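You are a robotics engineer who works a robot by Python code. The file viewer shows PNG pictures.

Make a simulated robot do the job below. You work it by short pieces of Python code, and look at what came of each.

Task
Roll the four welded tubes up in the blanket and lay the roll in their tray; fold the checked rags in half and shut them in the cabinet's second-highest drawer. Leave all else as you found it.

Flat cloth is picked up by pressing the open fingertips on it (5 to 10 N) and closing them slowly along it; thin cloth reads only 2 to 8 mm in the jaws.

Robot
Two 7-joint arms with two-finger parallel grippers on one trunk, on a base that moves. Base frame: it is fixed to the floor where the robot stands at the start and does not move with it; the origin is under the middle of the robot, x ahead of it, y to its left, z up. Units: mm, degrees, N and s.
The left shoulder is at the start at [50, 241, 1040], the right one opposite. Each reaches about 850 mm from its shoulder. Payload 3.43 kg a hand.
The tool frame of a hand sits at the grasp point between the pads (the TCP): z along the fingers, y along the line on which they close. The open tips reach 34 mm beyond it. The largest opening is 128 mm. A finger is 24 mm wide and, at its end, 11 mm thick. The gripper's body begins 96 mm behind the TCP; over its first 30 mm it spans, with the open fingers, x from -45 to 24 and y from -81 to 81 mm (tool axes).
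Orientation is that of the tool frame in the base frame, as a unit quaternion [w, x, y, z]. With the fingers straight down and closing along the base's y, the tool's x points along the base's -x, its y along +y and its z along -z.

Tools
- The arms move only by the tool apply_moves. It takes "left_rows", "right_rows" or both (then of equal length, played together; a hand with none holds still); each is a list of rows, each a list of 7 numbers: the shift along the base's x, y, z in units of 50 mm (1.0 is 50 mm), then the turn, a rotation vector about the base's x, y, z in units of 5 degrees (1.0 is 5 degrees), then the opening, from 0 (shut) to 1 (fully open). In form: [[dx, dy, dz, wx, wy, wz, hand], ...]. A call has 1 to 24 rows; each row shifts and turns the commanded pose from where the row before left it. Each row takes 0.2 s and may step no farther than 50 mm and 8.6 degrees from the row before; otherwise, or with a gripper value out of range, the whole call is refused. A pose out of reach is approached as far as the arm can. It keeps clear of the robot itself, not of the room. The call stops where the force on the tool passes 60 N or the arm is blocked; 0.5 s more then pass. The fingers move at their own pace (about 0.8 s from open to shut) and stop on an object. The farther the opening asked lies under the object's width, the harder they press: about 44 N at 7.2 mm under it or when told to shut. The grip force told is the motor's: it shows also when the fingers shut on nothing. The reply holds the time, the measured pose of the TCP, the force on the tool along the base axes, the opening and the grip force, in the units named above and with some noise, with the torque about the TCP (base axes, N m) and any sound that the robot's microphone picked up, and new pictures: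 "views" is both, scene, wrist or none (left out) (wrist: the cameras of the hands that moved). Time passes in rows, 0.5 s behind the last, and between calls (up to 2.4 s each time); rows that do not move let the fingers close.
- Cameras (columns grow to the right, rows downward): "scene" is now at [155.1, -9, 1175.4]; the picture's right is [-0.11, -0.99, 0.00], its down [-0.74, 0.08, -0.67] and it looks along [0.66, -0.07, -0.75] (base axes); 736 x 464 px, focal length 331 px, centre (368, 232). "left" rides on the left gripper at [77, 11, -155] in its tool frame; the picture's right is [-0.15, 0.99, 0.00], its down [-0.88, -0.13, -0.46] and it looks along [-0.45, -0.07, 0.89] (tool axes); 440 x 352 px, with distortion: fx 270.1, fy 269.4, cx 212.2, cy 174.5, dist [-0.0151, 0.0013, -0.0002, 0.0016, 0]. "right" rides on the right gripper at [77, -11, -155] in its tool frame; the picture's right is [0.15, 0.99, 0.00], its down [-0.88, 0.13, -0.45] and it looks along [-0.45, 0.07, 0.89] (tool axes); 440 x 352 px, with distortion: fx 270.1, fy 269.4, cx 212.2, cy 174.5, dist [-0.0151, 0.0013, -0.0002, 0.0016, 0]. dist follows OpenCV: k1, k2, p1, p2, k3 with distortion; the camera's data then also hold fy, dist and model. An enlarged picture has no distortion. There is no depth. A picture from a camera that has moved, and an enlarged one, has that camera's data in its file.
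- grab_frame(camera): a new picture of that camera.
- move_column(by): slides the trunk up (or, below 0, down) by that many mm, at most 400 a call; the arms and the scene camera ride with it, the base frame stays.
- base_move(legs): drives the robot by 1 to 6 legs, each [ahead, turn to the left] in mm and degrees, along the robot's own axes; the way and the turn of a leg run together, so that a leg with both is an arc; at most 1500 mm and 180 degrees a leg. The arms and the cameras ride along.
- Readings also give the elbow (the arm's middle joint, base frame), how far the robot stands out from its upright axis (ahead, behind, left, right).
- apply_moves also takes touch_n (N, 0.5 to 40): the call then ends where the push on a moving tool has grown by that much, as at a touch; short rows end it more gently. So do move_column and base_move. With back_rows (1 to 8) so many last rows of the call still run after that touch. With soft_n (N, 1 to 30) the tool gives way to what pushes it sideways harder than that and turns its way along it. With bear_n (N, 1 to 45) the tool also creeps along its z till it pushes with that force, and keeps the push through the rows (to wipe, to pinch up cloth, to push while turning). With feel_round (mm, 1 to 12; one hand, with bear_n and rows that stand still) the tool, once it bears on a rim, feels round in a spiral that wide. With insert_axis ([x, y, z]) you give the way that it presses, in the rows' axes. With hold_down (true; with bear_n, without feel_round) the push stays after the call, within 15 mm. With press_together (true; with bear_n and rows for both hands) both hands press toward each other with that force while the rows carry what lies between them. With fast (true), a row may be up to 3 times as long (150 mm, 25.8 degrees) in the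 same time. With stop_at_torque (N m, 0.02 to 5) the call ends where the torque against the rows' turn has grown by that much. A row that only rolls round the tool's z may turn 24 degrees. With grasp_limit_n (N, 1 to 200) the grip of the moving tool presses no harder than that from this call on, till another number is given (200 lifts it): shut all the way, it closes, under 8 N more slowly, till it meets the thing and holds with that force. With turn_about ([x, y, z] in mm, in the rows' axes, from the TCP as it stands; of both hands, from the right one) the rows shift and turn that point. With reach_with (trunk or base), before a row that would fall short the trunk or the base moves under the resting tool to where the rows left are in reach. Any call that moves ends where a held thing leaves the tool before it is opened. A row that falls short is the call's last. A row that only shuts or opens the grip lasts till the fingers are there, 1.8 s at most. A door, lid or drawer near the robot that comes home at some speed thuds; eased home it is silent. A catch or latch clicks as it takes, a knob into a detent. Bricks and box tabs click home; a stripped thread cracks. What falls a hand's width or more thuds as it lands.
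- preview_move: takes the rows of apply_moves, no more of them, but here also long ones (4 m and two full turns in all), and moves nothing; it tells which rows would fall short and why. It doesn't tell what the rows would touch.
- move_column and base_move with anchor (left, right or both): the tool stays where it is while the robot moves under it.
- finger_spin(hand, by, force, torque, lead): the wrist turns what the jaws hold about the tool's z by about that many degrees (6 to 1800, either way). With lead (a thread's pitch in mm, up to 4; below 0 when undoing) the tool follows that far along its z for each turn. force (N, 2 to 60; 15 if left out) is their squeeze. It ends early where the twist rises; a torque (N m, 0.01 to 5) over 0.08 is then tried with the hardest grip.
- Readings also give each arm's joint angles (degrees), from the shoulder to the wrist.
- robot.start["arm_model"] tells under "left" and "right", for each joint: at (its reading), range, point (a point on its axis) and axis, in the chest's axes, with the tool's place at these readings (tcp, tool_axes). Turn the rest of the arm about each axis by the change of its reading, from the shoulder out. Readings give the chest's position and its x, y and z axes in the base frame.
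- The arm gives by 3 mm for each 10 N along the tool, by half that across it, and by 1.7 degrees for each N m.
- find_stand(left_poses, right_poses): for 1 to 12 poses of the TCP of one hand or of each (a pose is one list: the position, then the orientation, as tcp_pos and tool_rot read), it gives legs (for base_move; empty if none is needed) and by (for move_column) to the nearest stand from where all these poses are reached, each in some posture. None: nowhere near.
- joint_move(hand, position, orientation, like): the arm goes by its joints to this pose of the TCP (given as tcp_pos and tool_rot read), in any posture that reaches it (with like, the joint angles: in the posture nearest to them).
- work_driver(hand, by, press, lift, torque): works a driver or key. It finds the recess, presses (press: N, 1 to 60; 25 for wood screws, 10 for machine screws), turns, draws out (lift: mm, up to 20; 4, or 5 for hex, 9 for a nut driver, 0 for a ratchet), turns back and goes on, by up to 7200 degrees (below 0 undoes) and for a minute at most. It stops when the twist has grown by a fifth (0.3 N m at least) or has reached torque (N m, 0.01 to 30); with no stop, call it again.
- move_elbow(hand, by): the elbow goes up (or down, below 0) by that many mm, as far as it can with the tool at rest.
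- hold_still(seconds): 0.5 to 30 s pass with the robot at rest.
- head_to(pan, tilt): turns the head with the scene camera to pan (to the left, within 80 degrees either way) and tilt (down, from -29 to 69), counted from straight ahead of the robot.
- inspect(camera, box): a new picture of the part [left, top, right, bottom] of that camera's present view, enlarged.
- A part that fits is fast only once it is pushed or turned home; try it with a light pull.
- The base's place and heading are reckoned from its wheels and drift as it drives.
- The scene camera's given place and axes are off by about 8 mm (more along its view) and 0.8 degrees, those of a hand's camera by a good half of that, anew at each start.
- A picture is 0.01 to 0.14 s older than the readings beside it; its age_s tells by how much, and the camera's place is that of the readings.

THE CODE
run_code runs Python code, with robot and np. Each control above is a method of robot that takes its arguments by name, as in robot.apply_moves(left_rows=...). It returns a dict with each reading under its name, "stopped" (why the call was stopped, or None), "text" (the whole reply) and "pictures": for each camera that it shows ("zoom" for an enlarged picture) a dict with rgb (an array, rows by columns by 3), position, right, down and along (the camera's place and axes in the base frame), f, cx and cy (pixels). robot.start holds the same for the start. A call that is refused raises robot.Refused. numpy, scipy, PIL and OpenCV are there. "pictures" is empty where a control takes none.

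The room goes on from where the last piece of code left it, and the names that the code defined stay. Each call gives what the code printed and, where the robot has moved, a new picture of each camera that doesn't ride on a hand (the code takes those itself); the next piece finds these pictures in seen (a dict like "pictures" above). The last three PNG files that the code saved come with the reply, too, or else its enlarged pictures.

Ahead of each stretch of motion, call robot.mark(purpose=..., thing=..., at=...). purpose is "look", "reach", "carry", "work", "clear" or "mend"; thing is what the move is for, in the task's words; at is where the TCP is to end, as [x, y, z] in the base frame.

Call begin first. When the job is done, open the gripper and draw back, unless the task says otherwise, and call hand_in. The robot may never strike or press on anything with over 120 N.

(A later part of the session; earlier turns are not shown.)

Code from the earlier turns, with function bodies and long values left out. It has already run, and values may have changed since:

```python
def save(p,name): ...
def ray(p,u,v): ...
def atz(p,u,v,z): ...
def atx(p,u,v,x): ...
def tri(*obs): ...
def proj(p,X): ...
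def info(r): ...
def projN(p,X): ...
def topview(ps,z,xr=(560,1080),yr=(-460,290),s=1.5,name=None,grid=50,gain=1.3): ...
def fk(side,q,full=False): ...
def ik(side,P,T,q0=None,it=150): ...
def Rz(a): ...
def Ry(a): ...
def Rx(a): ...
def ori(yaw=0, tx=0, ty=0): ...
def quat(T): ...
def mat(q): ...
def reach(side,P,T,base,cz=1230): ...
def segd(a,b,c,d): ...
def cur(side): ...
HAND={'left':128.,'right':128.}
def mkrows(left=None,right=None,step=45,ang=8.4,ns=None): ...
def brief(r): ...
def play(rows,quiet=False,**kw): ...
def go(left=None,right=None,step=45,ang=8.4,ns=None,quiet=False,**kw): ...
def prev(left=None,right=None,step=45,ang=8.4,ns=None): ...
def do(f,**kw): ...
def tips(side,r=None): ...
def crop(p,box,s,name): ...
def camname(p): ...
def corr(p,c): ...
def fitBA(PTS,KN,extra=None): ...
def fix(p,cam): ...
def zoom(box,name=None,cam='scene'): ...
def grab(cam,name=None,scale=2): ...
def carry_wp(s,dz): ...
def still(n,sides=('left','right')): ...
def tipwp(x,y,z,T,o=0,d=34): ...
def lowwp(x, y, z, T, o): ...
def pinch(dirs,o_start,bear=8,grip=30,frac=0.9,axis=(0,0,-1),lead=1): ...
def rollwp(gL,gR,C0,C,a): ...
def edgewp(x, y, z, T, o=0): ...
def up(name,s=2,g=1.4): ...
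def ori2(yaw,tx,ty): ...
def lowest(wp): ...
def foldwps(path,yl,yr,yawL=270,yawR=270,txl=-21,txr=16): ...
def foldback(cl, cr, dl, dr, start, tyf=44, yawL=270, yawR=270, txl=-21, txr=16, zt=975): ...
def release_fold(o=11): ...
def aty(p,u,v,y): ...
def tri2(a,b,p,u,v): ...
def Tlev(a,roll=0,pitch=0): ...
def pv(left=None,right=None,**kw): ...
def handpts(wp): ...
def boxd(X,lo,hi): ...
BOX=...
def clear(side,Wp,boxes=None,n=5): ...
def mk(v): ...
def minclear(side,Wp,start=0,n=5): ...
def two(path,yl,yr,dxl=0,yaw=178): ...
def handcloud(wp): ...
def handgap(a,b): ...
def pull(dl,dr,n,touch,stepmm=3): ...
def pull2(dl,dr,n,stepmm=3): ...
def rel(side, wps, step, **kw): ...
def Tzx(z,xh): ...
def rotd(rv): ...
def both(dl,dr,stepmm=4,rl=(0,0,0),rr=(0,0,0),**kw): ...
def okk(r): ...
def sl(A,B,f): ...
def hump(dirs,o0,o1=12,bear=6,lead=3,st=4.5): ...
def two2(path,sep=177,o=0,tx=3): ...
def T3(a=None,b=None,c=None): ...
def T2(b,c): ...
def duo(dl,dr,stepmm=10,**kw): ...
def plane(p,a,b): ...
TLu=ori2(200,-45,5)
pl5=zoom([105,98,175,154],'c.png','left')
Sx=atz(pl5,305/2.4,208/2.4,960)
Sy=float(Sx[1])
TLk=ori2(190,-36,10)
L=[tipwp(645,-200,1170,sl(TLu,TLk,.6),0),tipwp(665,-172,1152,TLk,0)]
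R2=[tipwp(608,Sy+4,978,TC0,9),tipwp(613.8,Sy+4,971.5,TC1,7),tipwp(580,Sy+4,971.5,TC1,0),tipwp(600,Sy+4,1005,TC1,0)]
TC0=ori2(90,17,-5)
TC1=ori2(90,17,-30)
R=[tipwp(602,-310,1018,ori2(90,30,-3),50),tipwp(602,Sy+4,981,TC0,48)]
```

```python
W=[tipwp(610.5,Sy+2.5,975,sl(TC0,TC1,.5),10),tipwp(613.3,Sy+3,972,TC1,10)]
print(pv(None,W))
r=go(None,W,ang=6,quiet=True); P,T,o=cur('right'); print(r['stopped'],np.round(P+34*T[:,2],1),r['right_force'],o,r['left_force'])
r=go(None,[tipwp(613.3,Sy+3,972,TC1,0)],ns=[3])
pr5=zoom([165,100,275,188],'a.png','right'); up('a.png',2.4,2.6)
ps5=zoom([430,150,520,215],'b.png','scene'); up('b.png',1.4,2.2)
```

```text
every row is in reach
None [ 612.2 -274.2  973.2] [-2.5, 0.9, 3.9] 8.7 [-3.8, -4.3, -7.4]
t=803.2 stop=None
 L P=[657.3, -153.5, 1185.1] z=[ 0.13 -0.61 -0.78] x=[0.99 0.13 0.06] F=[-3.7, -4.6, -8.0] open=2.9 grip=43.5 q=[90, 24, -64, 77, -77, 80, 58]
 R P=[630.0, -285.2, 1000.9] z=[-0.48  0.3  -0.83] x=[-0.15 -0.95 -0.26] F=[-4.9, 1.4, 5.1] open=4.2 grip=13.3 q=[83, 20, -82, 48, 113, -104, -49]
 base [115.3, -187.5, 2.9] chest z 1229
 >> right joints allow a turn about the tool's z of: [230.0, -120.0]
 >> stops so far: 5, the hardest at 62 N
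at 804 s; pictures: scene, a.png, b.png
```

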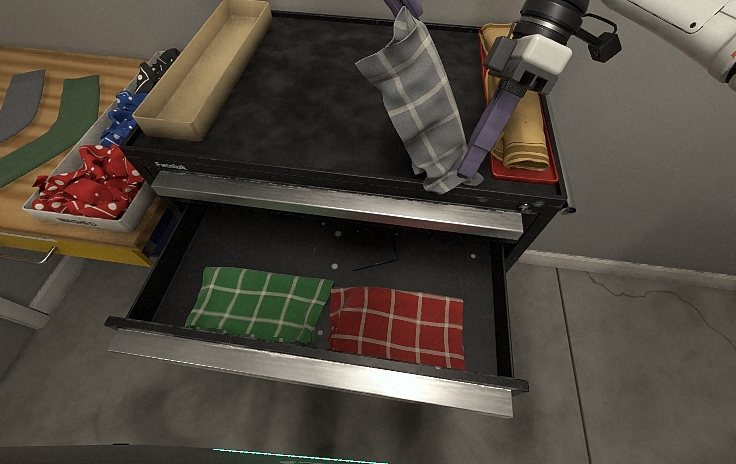

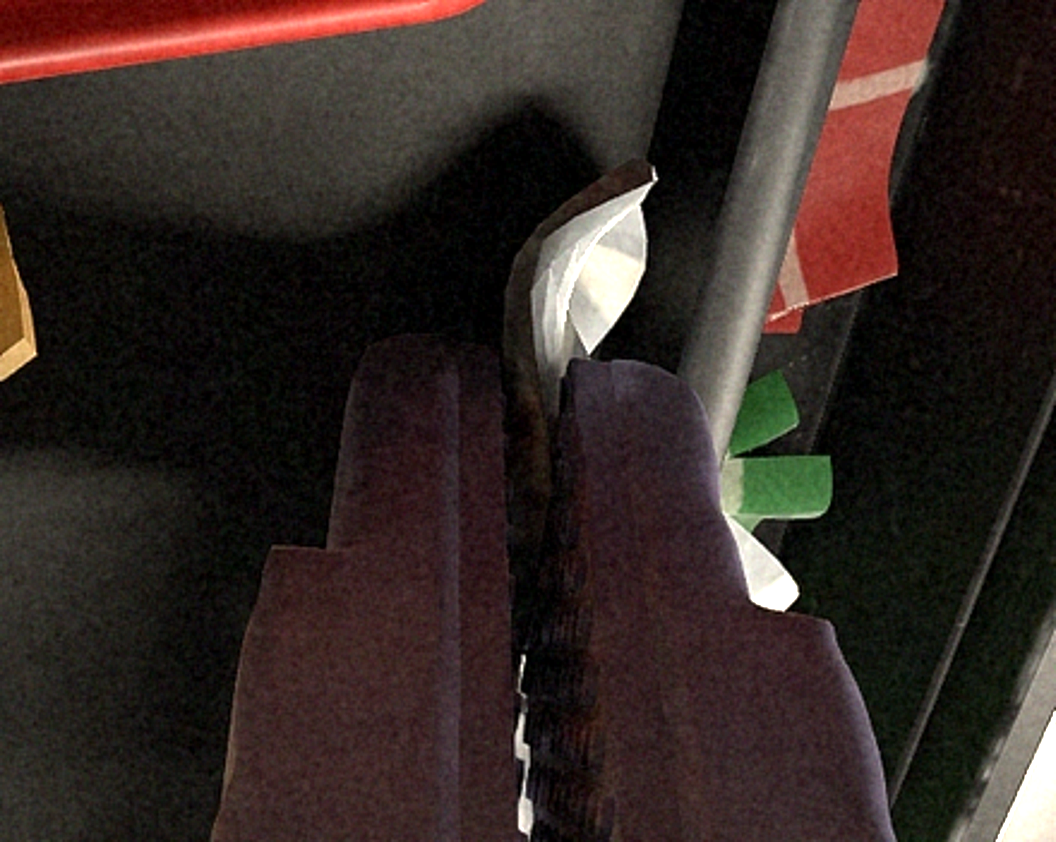

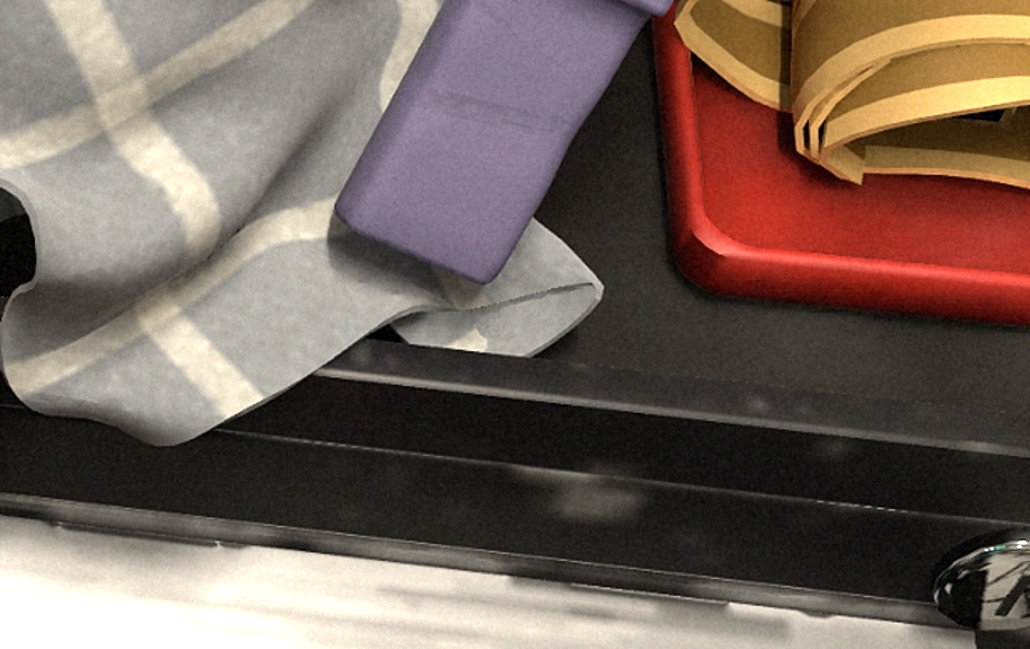

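```python
r=duo((0,0,0),(-18,0,0),3); print(r['right_grasp_force'],r['right_moment'])
pr5=zoom([175,110,265,182],'a.png','right'); up('a.png',2.4,2.8)
ps5=zoom([440,160,510,210],'b.png','scene'); up('b.png',1.4,2.2)
pl5=zoom([150,110,260,198],'c.png','left'); up('c.png',2.2,3.0)
```

```text
None
  left [ 661.9 -174.8 1157.2] F [-5.4, -4.7, -9.1] 11.6 open 2.9 z [ 0.124 -0.613 -0.78 ]
  right [ 601.8 -274.5  972.8] F [8.4, 0.4, 4.7] 9.6 open 4.6 z [-0.46   0.3   -0.835]
14.9 [-0.04, -0.53, -0.12]
at 806 s; pictures: scene, a.png, b.png, c.png
```

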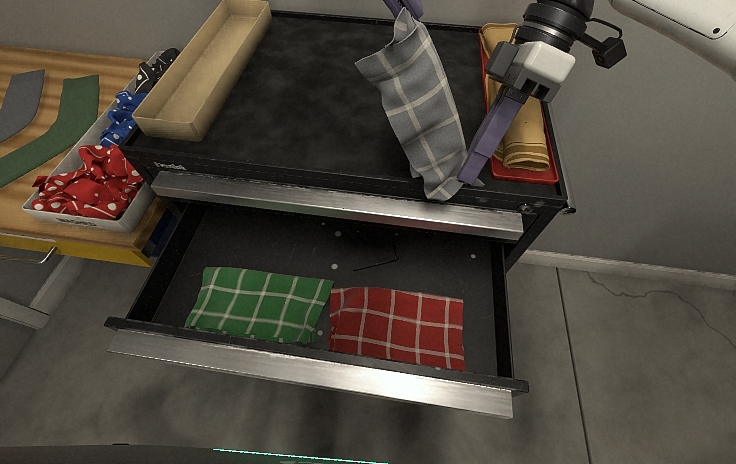

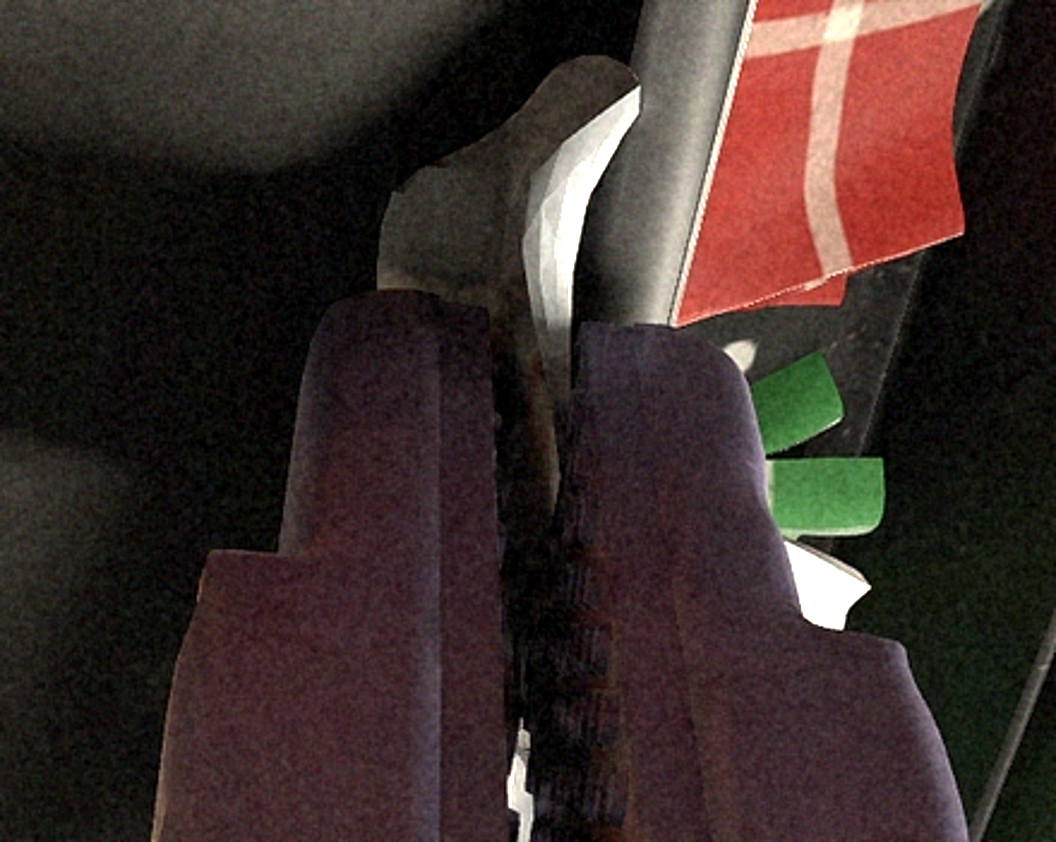

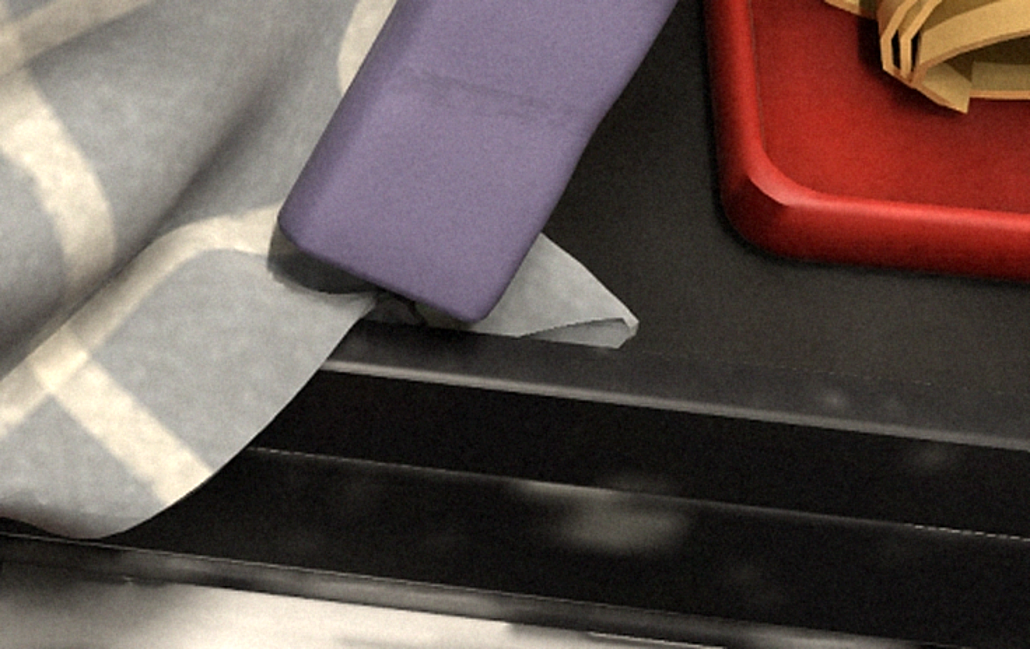

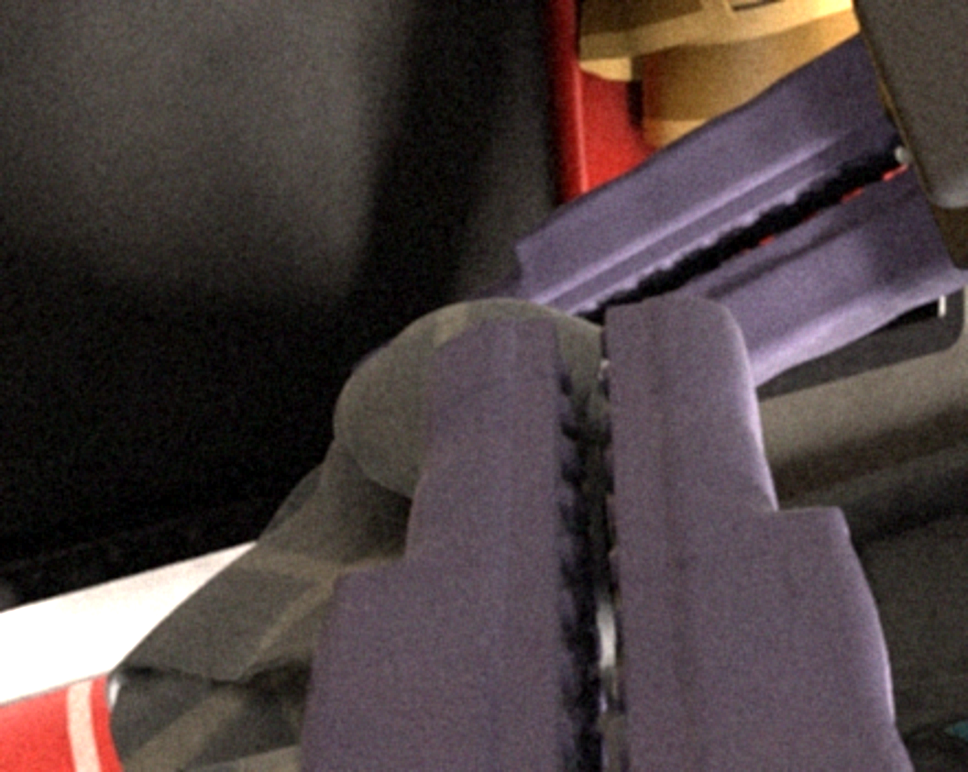

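```python
print(HAND)
HAND['right']=0.0
r=duo((-2,-5,-9),(14,0,0),4); print(r['right_grasp_force'])
pr5=zoom([175,110,265,182],'a.png','right'); up('a.png',2.4,2.8)
```

```text
{'left': 0.0, 'right': 0.0}
None
  left [ 660.8 -177.8 1154.6] F [-2.8, -0.6, -3.0] 4.1 open 2.9 z [ 0.134 -0.619 -0.774]
  right [ 610.4 -274.1  972.4] F [-2.2, 0.0, 4.4] 4.9 open 3.6 z [-0.473  0.296 -0.83 ]
44.2
at 807 s; pictures: scene, a.png
```

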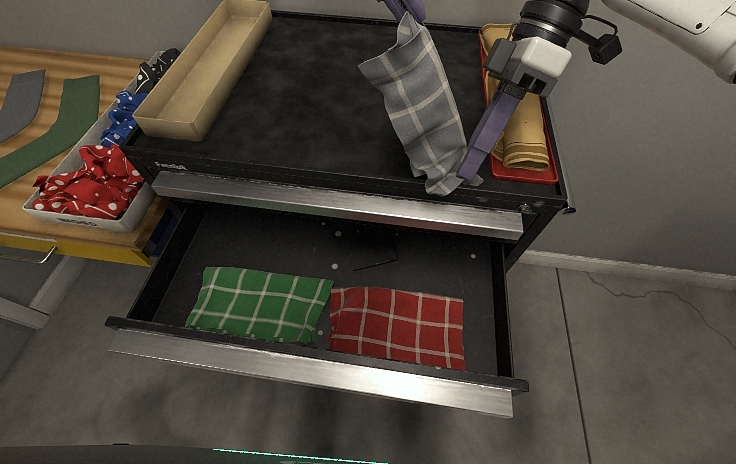

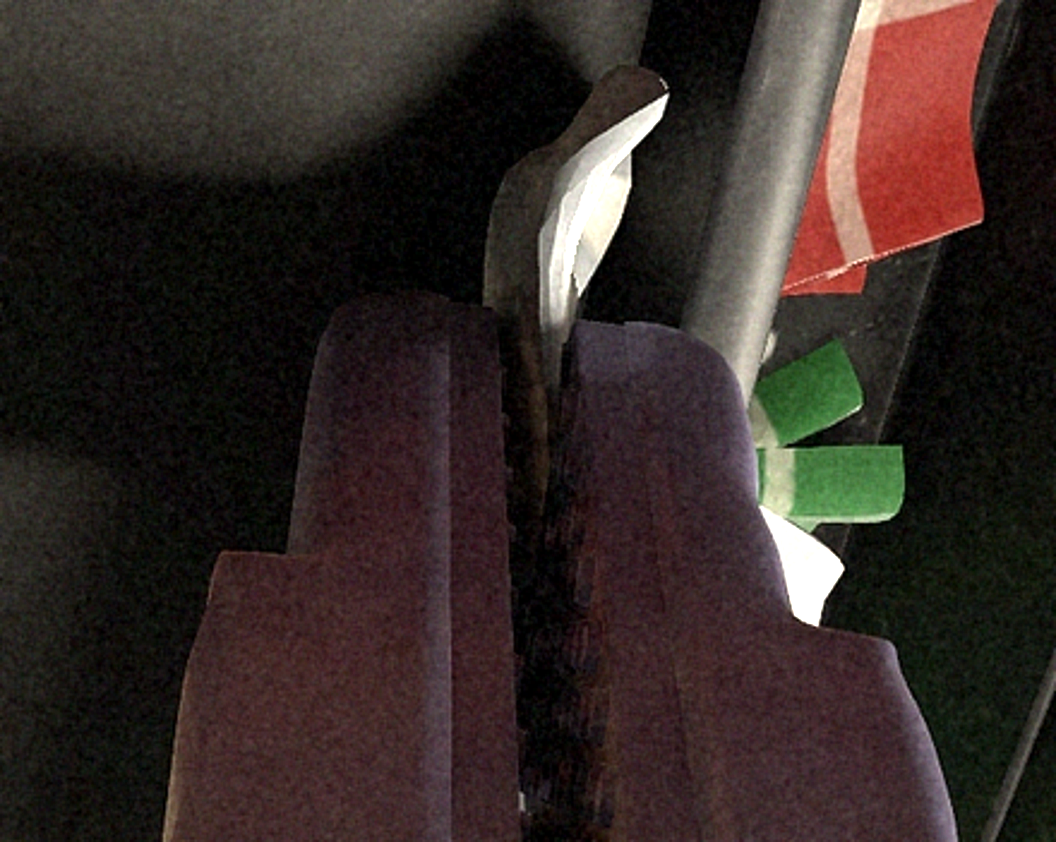

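```python
TC2=ori2(90,15,-10)
W=[tipwp(617,-274,970,sl(TC1,TC2,.6),0),tipwp(621.5,-274,964.5,TC2,0)]
print(pv(None,W))
r=go(None,W,ang=6,step=4,quiet=True); P,T,o=cur('right'); print(r['stopped'],np.round(P+34*T[:,2],1),r['right_force'],o,r['right_grasp_force'],r['left_force'])
pr5=zoom([175,110,265,182],'a.png','right'); up('a.png',2.4,3.0)
ps5=zoom([440,160,510,210],'b.png','scene'); up('b.png',1.4,2.2)
```

```text
every row is in reach
None [ 615.8 -274.3  968.4] [-9.7, -0.7, 10.8] 4.1 43.8 [-2.0, -1.7, -5.3]
at 809 s; pictures: scene, a.png, b.png
```

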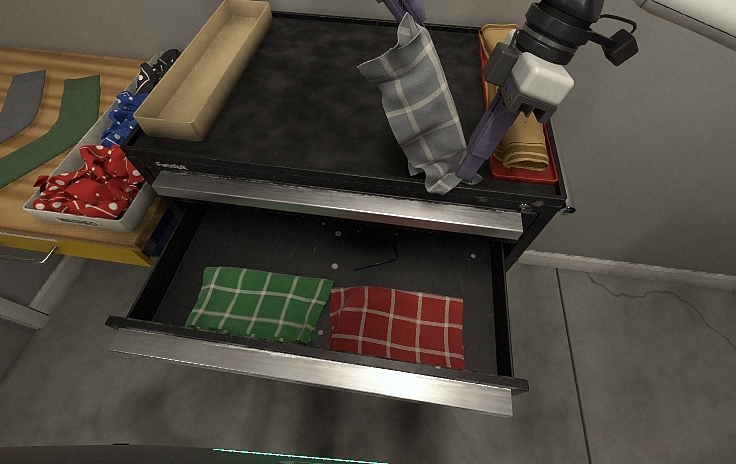

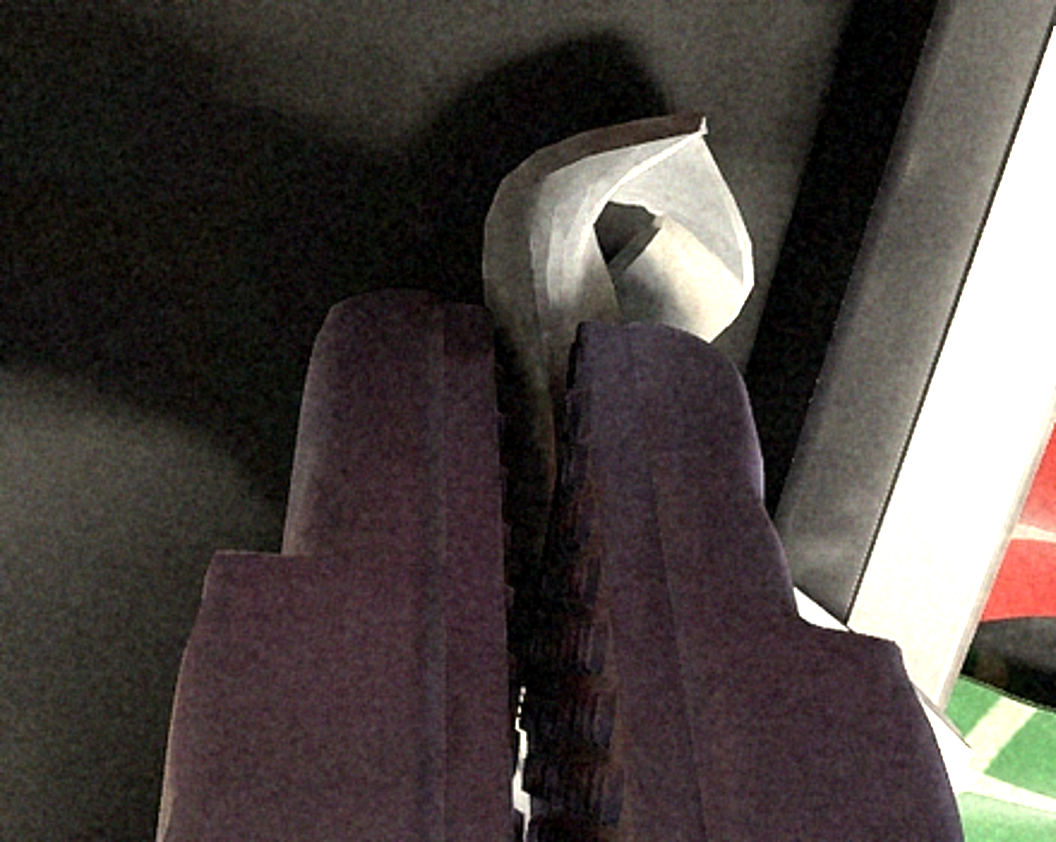

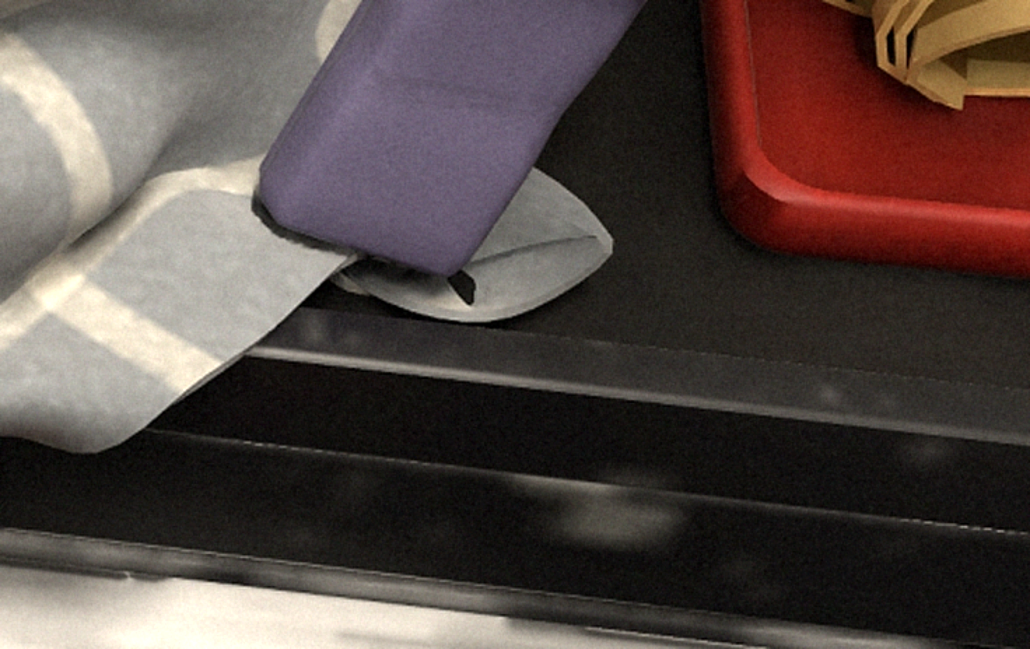

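```python
print('hole',atz(pr5,625/2.4,230/2.4,960),atz(ps5,462/1.4,290/1.4,960))
r=duo((0,0,0),(-20,0,-3),3); print(r['right_grasp_force'],r['right_moment'])
pr5=zoom([175,110,265,182],'a.png','right'); up('a.png',2.4,3.0)
ps5=zoom([440,160,510,210],'b.png','scene'); up('b.png',1.4,2.2)
```

```text
hole [ 609.971 -287.677  960.   ] [ 608.66  -288.096  960.   ]
None
  left [ 661.4 -177.6 1154.2] F [-3.0, -2.4, -4.4] 5.8 open 2.9 z [ 0.134 -0.62  -0.773]
  right [ 609.6 -272.8  970.3] F [15.3, 4.1, 13.0] 20.5 open 3.6 z [-0.145  0.265 -0.953]
44.2 [-0.03, 0.01, 0.11]
at 810 s; pictures: scene, a.png, b.png
```

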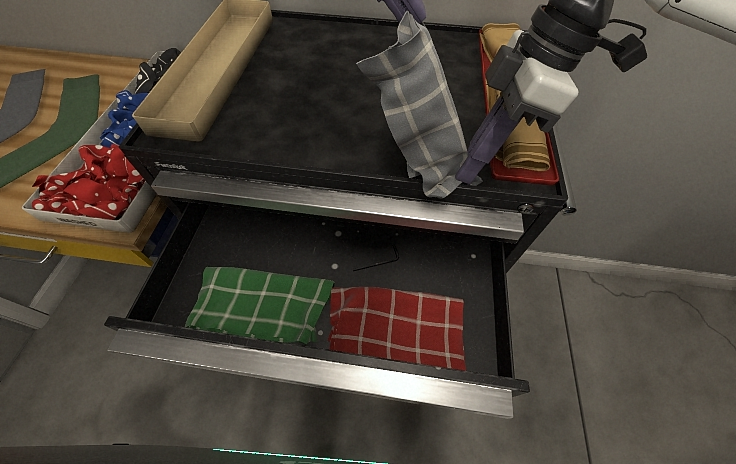

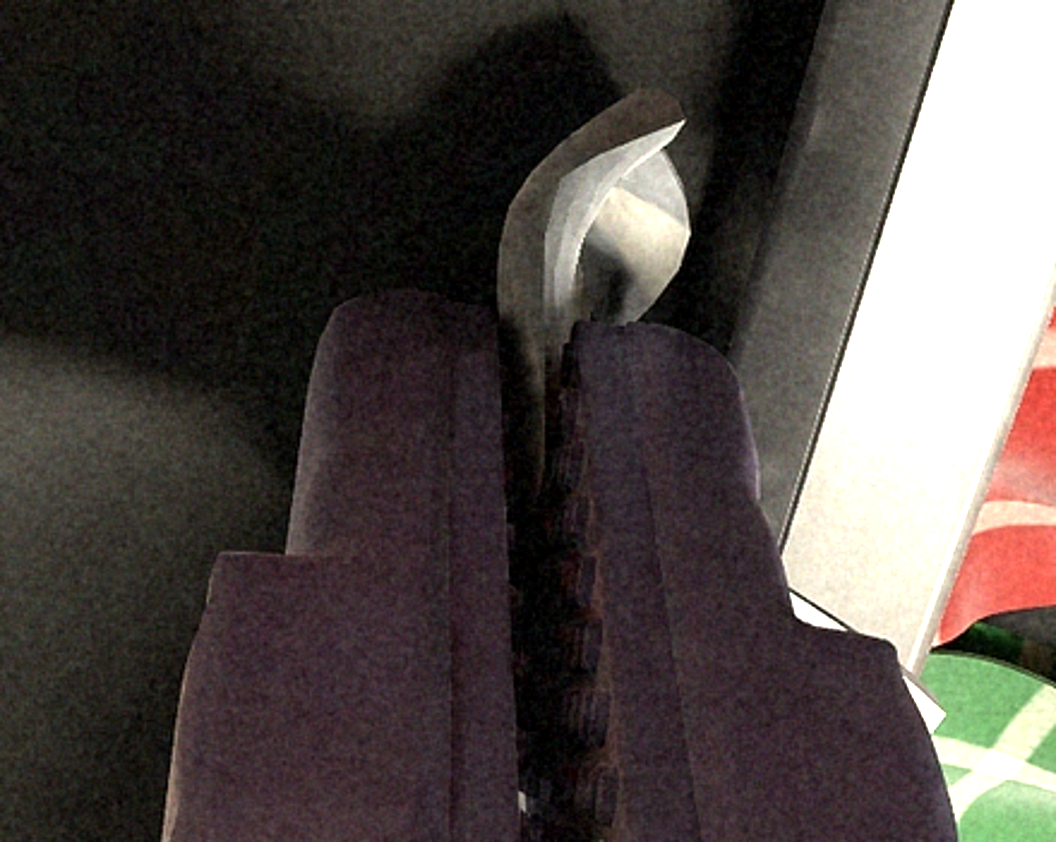

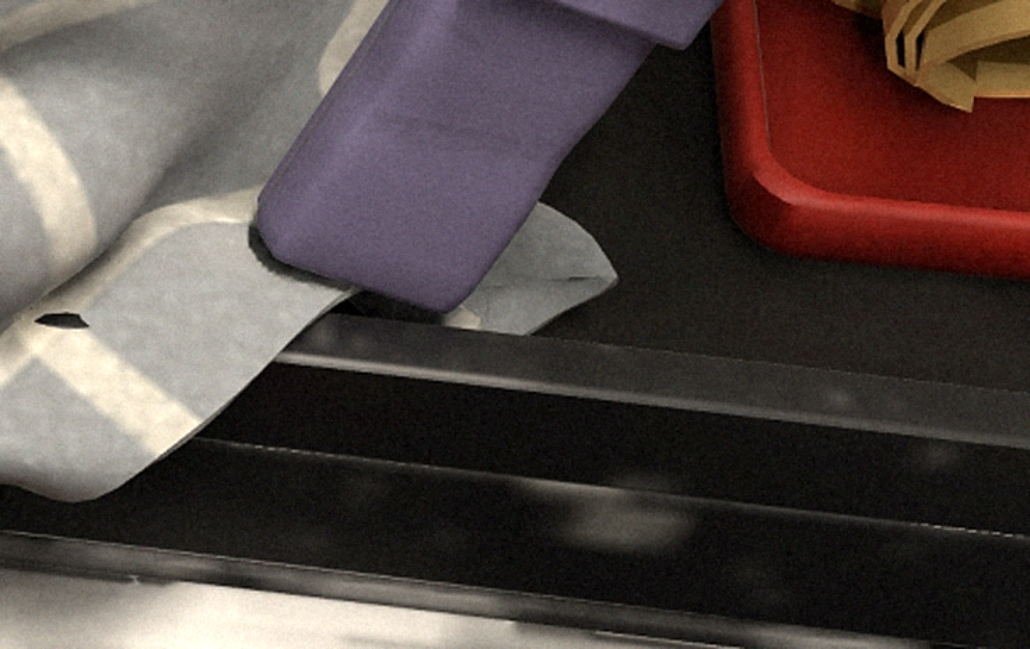

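```python
r=duo((0,0,-4),(8,0,11),4)
TLd=ori2(190,-28,22)
W=[tipwp(715,-150,1075,sl(TLk,TLd,.6),0),tipwp(745,-128,1005,TLd,0),tipwp(748,-122,974,TLd,0)]
t=pv(W,None); print(t,[handgap(w,cur('right')) for w in W]); clear('left',W)
if 'every row' in t: r=go(W,None,step=25)
ps5=zoom([330,60,530,210],'b.png','scene'); up('b.png',1.5,2.0)
pr5=grab('right','a.png',2); up('a.png',1,2.4)
```

```text
None
  left [ 661.4 -177.  1151.1] F [-2.2, -1.2, -2.4] 3.5 open 2.9 z [ 0.134 -0.62  -0.773]
  right [ 608.1 -274.2  972.8] F [-0.1, 1.7, 0.4] 1.7 open 3.6 z [-0.172  0.257 -0.951]
every row is in reach [73, 78, 81]
[ 715. -150. 1075.] {}
[ 745. -128. 1005.] {'cab': (27, 89)}
[ 748. -122.  974.] {'cab': (0, 58)}
t=814.3 stop=None
 L P=[733.6, -110.5, 1004.1] z=[ 0.32 -0.49 -0.81] x=[0.95 0.15 0.29] F=[-6.3, -4.5, 5.2] open=3.1 grip=44.0 q=[76, 25, -73, 73, -95, 61, 44]
 R P=[615.3, -282.3, 1004.5] z=[-0.17  0.25 -0.95] x=[-0.04 -0.97 -0.25] F=[3.3, 5.2, -2.5] open=3.7 grip=43.9 q=[86, 33, -84, 81, 103, -87, -37]
 base [115.3, -187.5, 2.9] chest z 1229
 >> left joints allow a turn about the tool's z of: [210.0, -130.0]
 >> stops so far: 5, the hardest at 62 N
at 814 s; pictures: scene, b.png, a.png
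```

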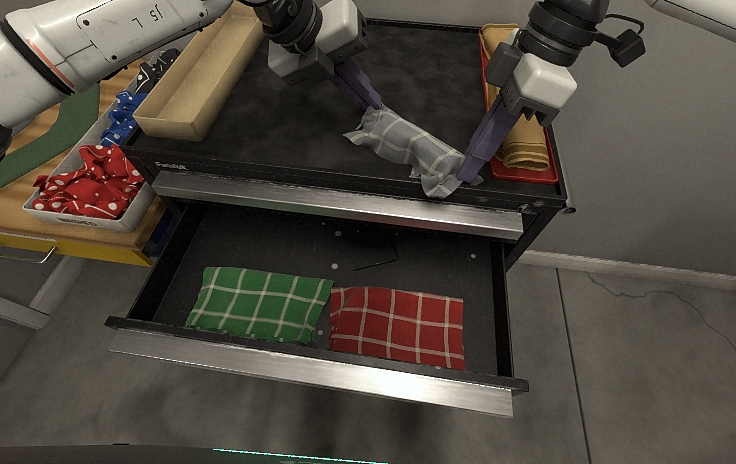

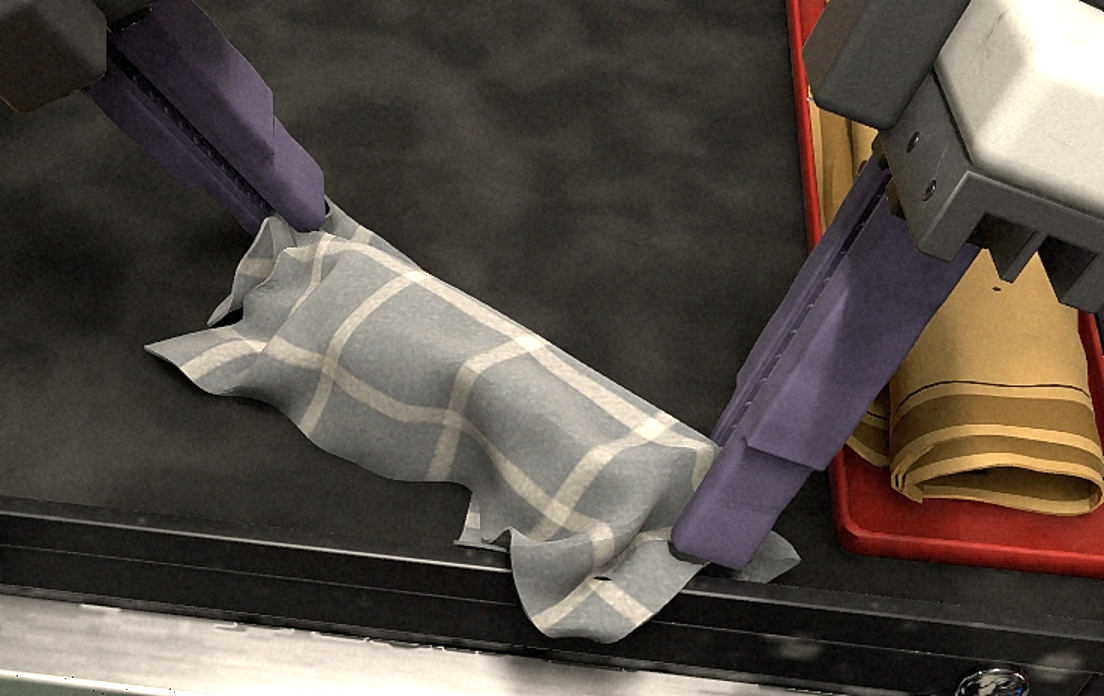

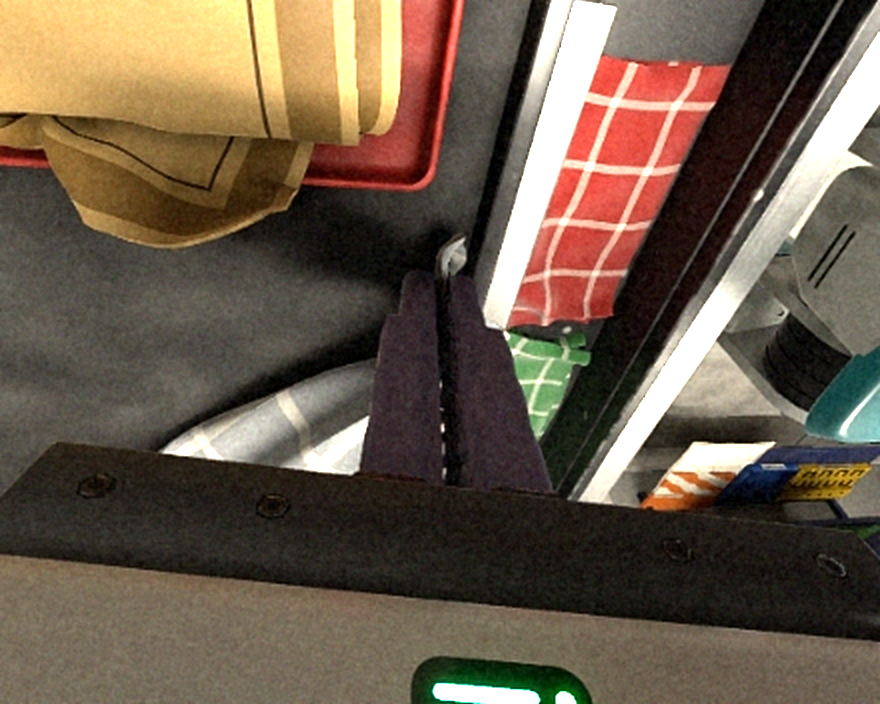

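```python
r=duo((-12,-13,3),(-2,0,12),4)
if r['stopped'] is None:
    for k in range(3):
        F=np.linalg.norm(r['right_force'])
        if F>52: break
        r=duo((0,0,0),(0,0,float(np.clip((55-F)*0.35,2,10))),2.5)
        if r['stopped']: break
ps5=zoom([400,110,530,210],'b.png','scene'); up('b.png',1.5,2.0)
pr5=zoom([175,95,275,175],'a.png','right'); up('a.png',2.4,2.6)
```

```text
None
  left [ 736.8 -135.9  977.4] F [-1.8, 0.1, 0.6] 1.9 open 2.9 z [ 0.334 -0.473 -0.815]
  right [ 606.7 -276.5  976.6] F [0.4, -1.4, -16.6] 16.7 open 3.6 z [-0.172  0.241 -0.955]
None
  left [ 736.7 -136.   977. ] F [-2.6, 0.0, 1.1] 2.8 open 2.9 z [ 0.332 -0.473 -0.816]
  right [ 606.7 -277.5  978.7] F [1.6, -0.9, -34.1] 34.1 open 3.6 z [-0.174  0.231 -0.957]
None
  left [ 737.1 -136.3  976.6] F [-3.3, -0.1, 1.6] 3.7 open 2.9 z [ 0.33  -0.473 -0.817]
  right [ 606.3 -278.5  980. ] F [2.3, -1.6, -44.8] 44.9 open 3.6 z [-0.175  0.225 -0.959]
None
  left [ 737.1 -136.8  976.7] F [-3.8, -0.7, 1.5] 4.1 open 2.9 z [ 0.329 -0.475 -0.816]
  right [ 606.3 -279.3  981.6] F [2.5, -1.2, -47.9] 48.0 open 3.6 z [-0.175  0.219 -0.96 ]
at 818 s; pictures: scene, b.png, a.png
```

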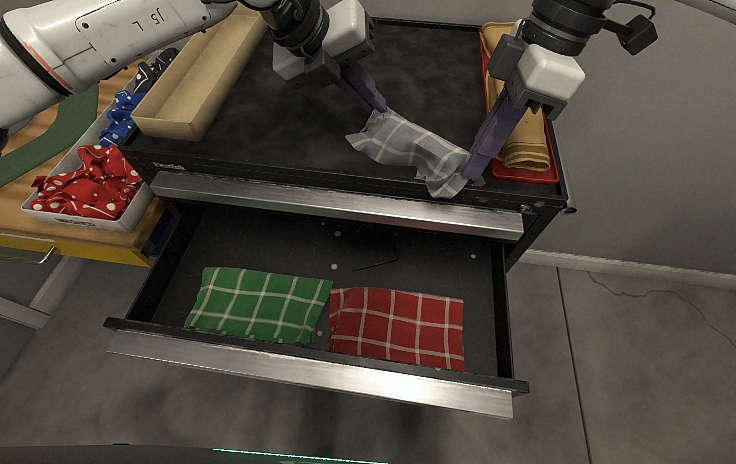

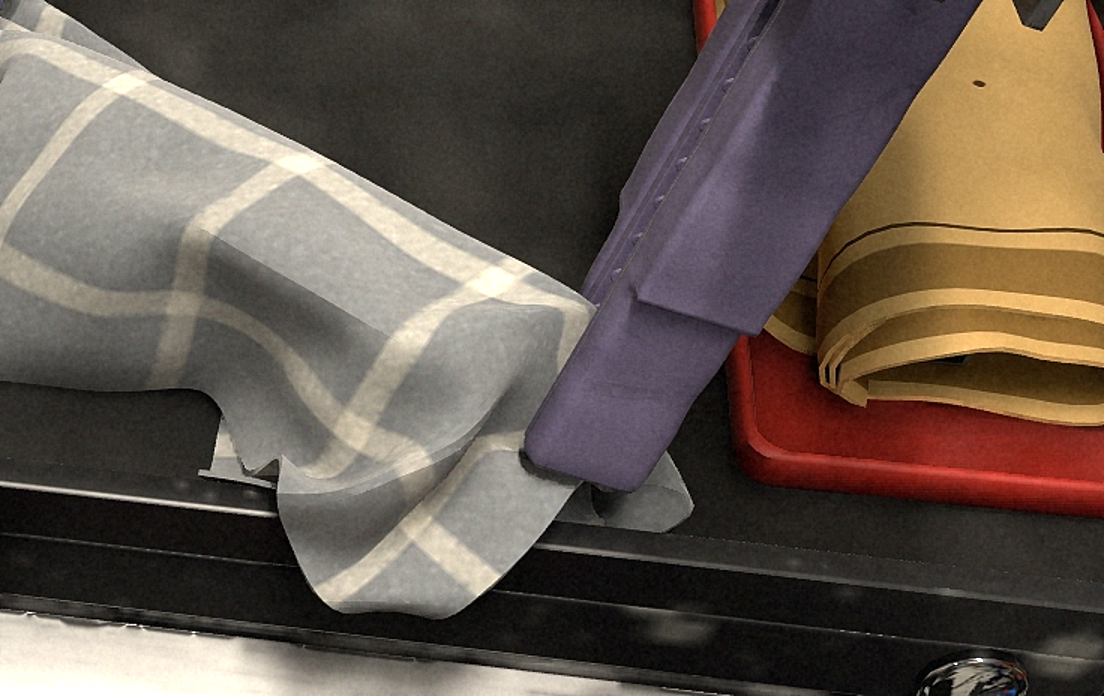

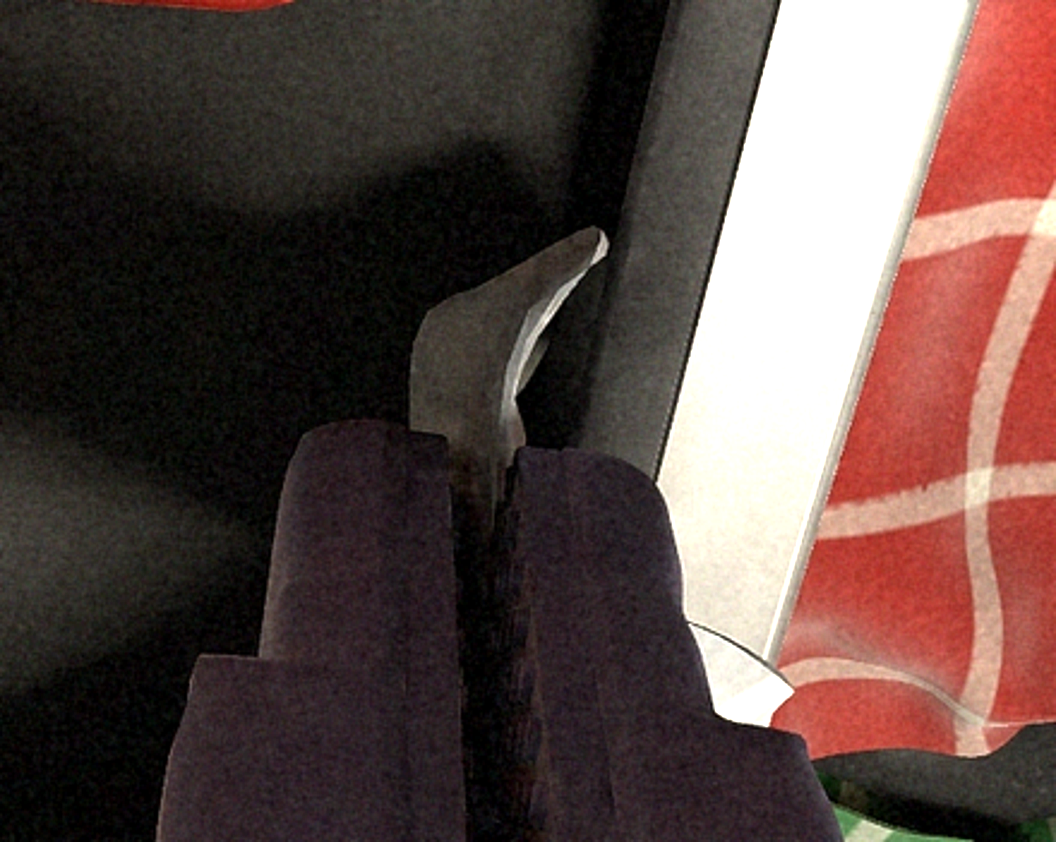

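```python
r=duo((0,0,22),(0,0,-29),8)
TLe=ori2(188,-34,14)
TQ=ori2(90,2,-4)
L=[tipwp(738,-150,1060,sl(TLd,TLe,.5),0),tipwp(738,-160,1095,TLe,0),tipwp(745,-160,1103,TLe,0)]
P,T,o=cur('right')
R=[(P,T,0),tipwp(604,-277,978,sl(T,TQ,.5),24),tipwp(602,-279,978,TQ,44)]
print(pv(L,R),[handgap(a,b) for a,b in zip(L,R)])
r=go(L,R,step=20,ns=[0,3,3])
ps5=zoom([400,110,530,210],'b.png','scene'); up('b.png',1.5,2.0)
pr5=zoom([150,90,290,202],'a.png','right'); up('a.png',2.4,2.6)
```

```text
None
  left [ 735.3 -135.6  998.9] F [0.1, 0.2, -1.5] 1.5 open 2.9 z [ 0.334 -0.471 -0.816]
  right [ 608.1 -275.1  976.6] F [-1.6, -2.2, -4.3] 5.1 open 3.4 z [-0.166  0.25  -0.954]
every row is in reach [79, 76, 72]
t=822.6 stop=None
 L P=[736.8, -142.6, 1127.5] z=[ 0.2  -0.56 -0.81] x=[0.98 0.11 0.16] F=[-5.6, -1.2, -3.5] open=2.9 grip=44.1 q=[88, 16, -67, 58, -83, 77, 41]
 R P=[603.4, -279.6, 1011.6] z=[-0.07  0.04 -1.  ] x=[-0.   -1.   -0.04] F=[0.2, 0.5, 1.2] open=43.9 grip=0.1 q=[90, 29, -88, 88, 95, -91, -27]
 base [115.3, -187.5, 2.9] chest z 1232
 >> left joints allow a turn about the tool's z of: [210.0, -130.0]
 >> right joints allow a turn about the tool's z of: [200.0, -140.0]
 >> stops so far: 5, the hardest at 62 N
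at 823 s; pictures: scene, b.png, a.png
```

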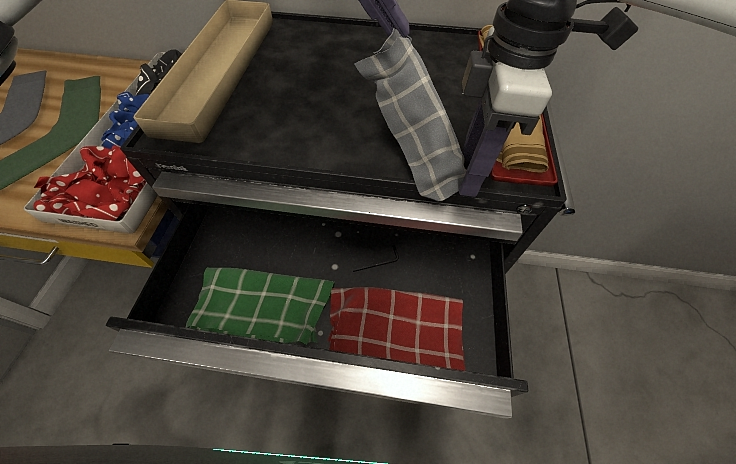

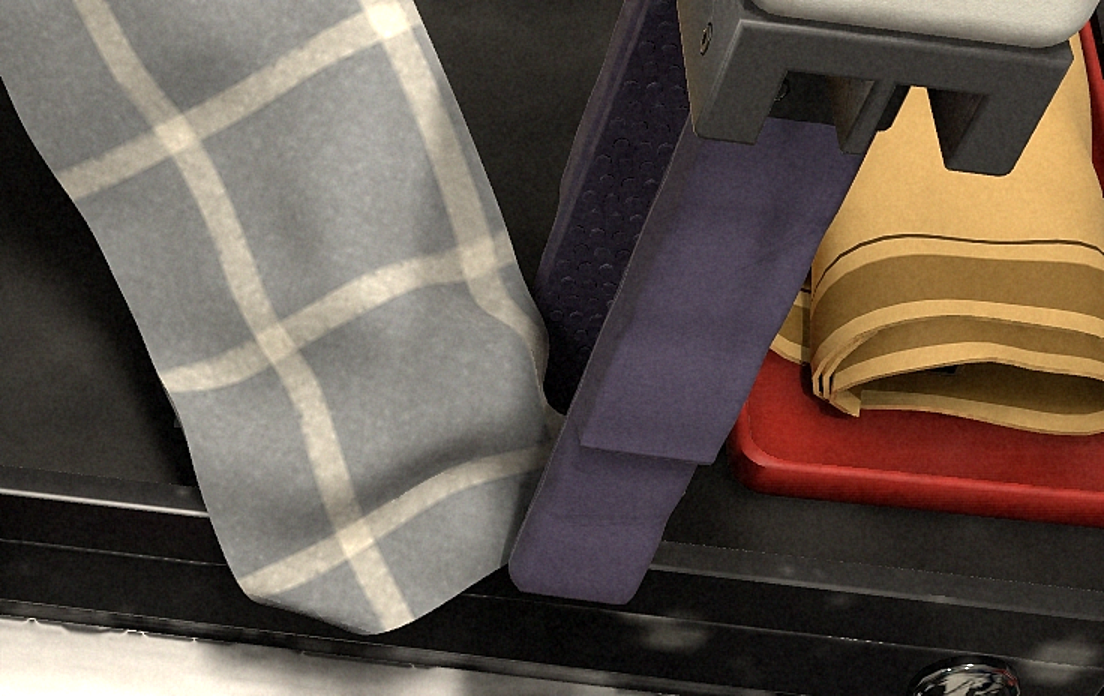

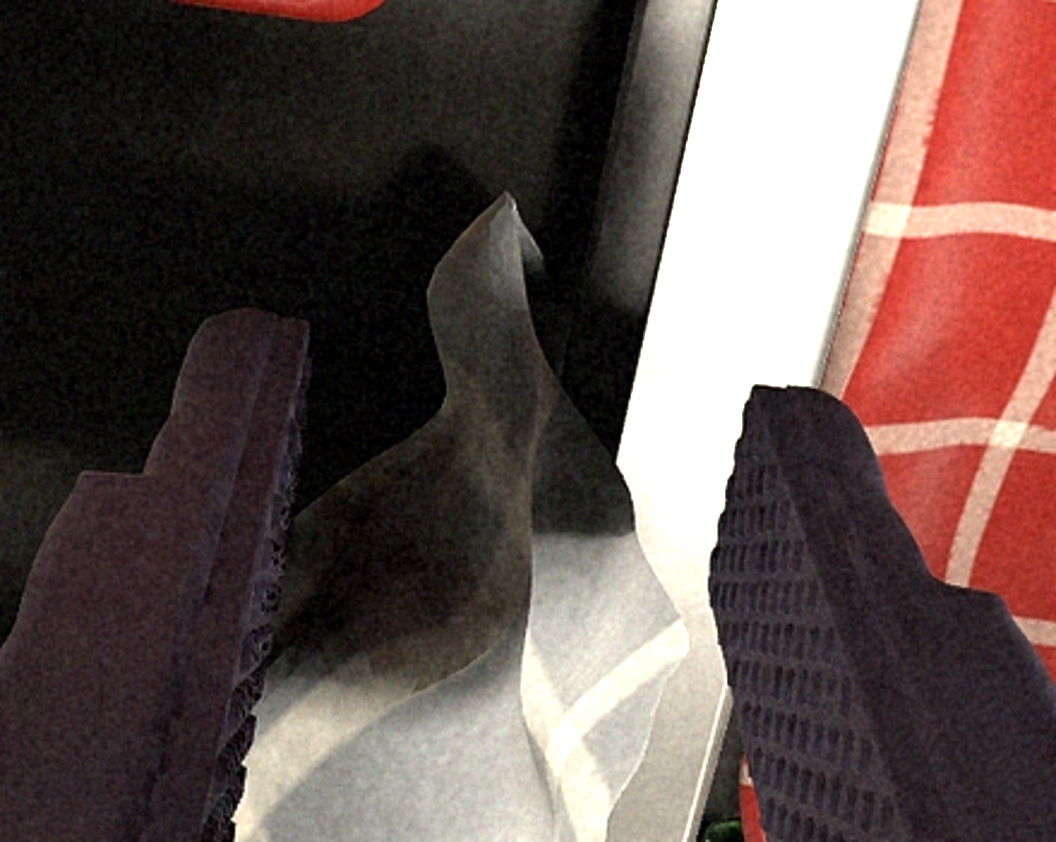

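```python
for uv in ((430,290),(445,400),(508,195),(545,300)): print(uv,np.round(atz(pr5,uv[0]/2.4,uv[1]/2.4,960),1),np.round(atz(pr5,uv[0]/2.4,uv[1]/2.4,970),1))
r=go(None,[tipwp(601,-280,966,TQ,42)],step=6,quiet=True); print(r['stopped'],r['right_force'],r['left_force'])
r=rel('right',[((0,0,-8),(0,0,0))],2,touch_n=6)
ps5=zoom([420,140,520,210],'b.png','scene'); up('b.png',1.4,2.0)
pr5=zoom([150,90,290,202],'a.png','right'); up('a.png',2.4,2.8)
```

```text
(430, 290) [ 611.5 -287.5  960. ] [ 612.4 -291.2  970. ]
(445, 400) [ 608.1 -275.   960. ] [ 609.2 -279.2  970. ]
(508, 195) [ 604.8 -299.   960. ] [ 606.  -302.1  970. ]
(545, 300) [ 599.  -287.9  960. ] [ 600.5 -291.6  970. ]
None [-0.7, -0.1, 1.1] [-6.1, -0.9, -3.2]
stopped in row 4 (right hand): the force on the tool changed by as much as was asked; the commanded pose now lies on the row's line, as far along as the tool got | right [ 601.8 -280.2  963.1] F [0.0, -0.5, 0.8] 0.9 open 41.0 0.1
at 825 s; pictures: scene, b.png, a.png
```

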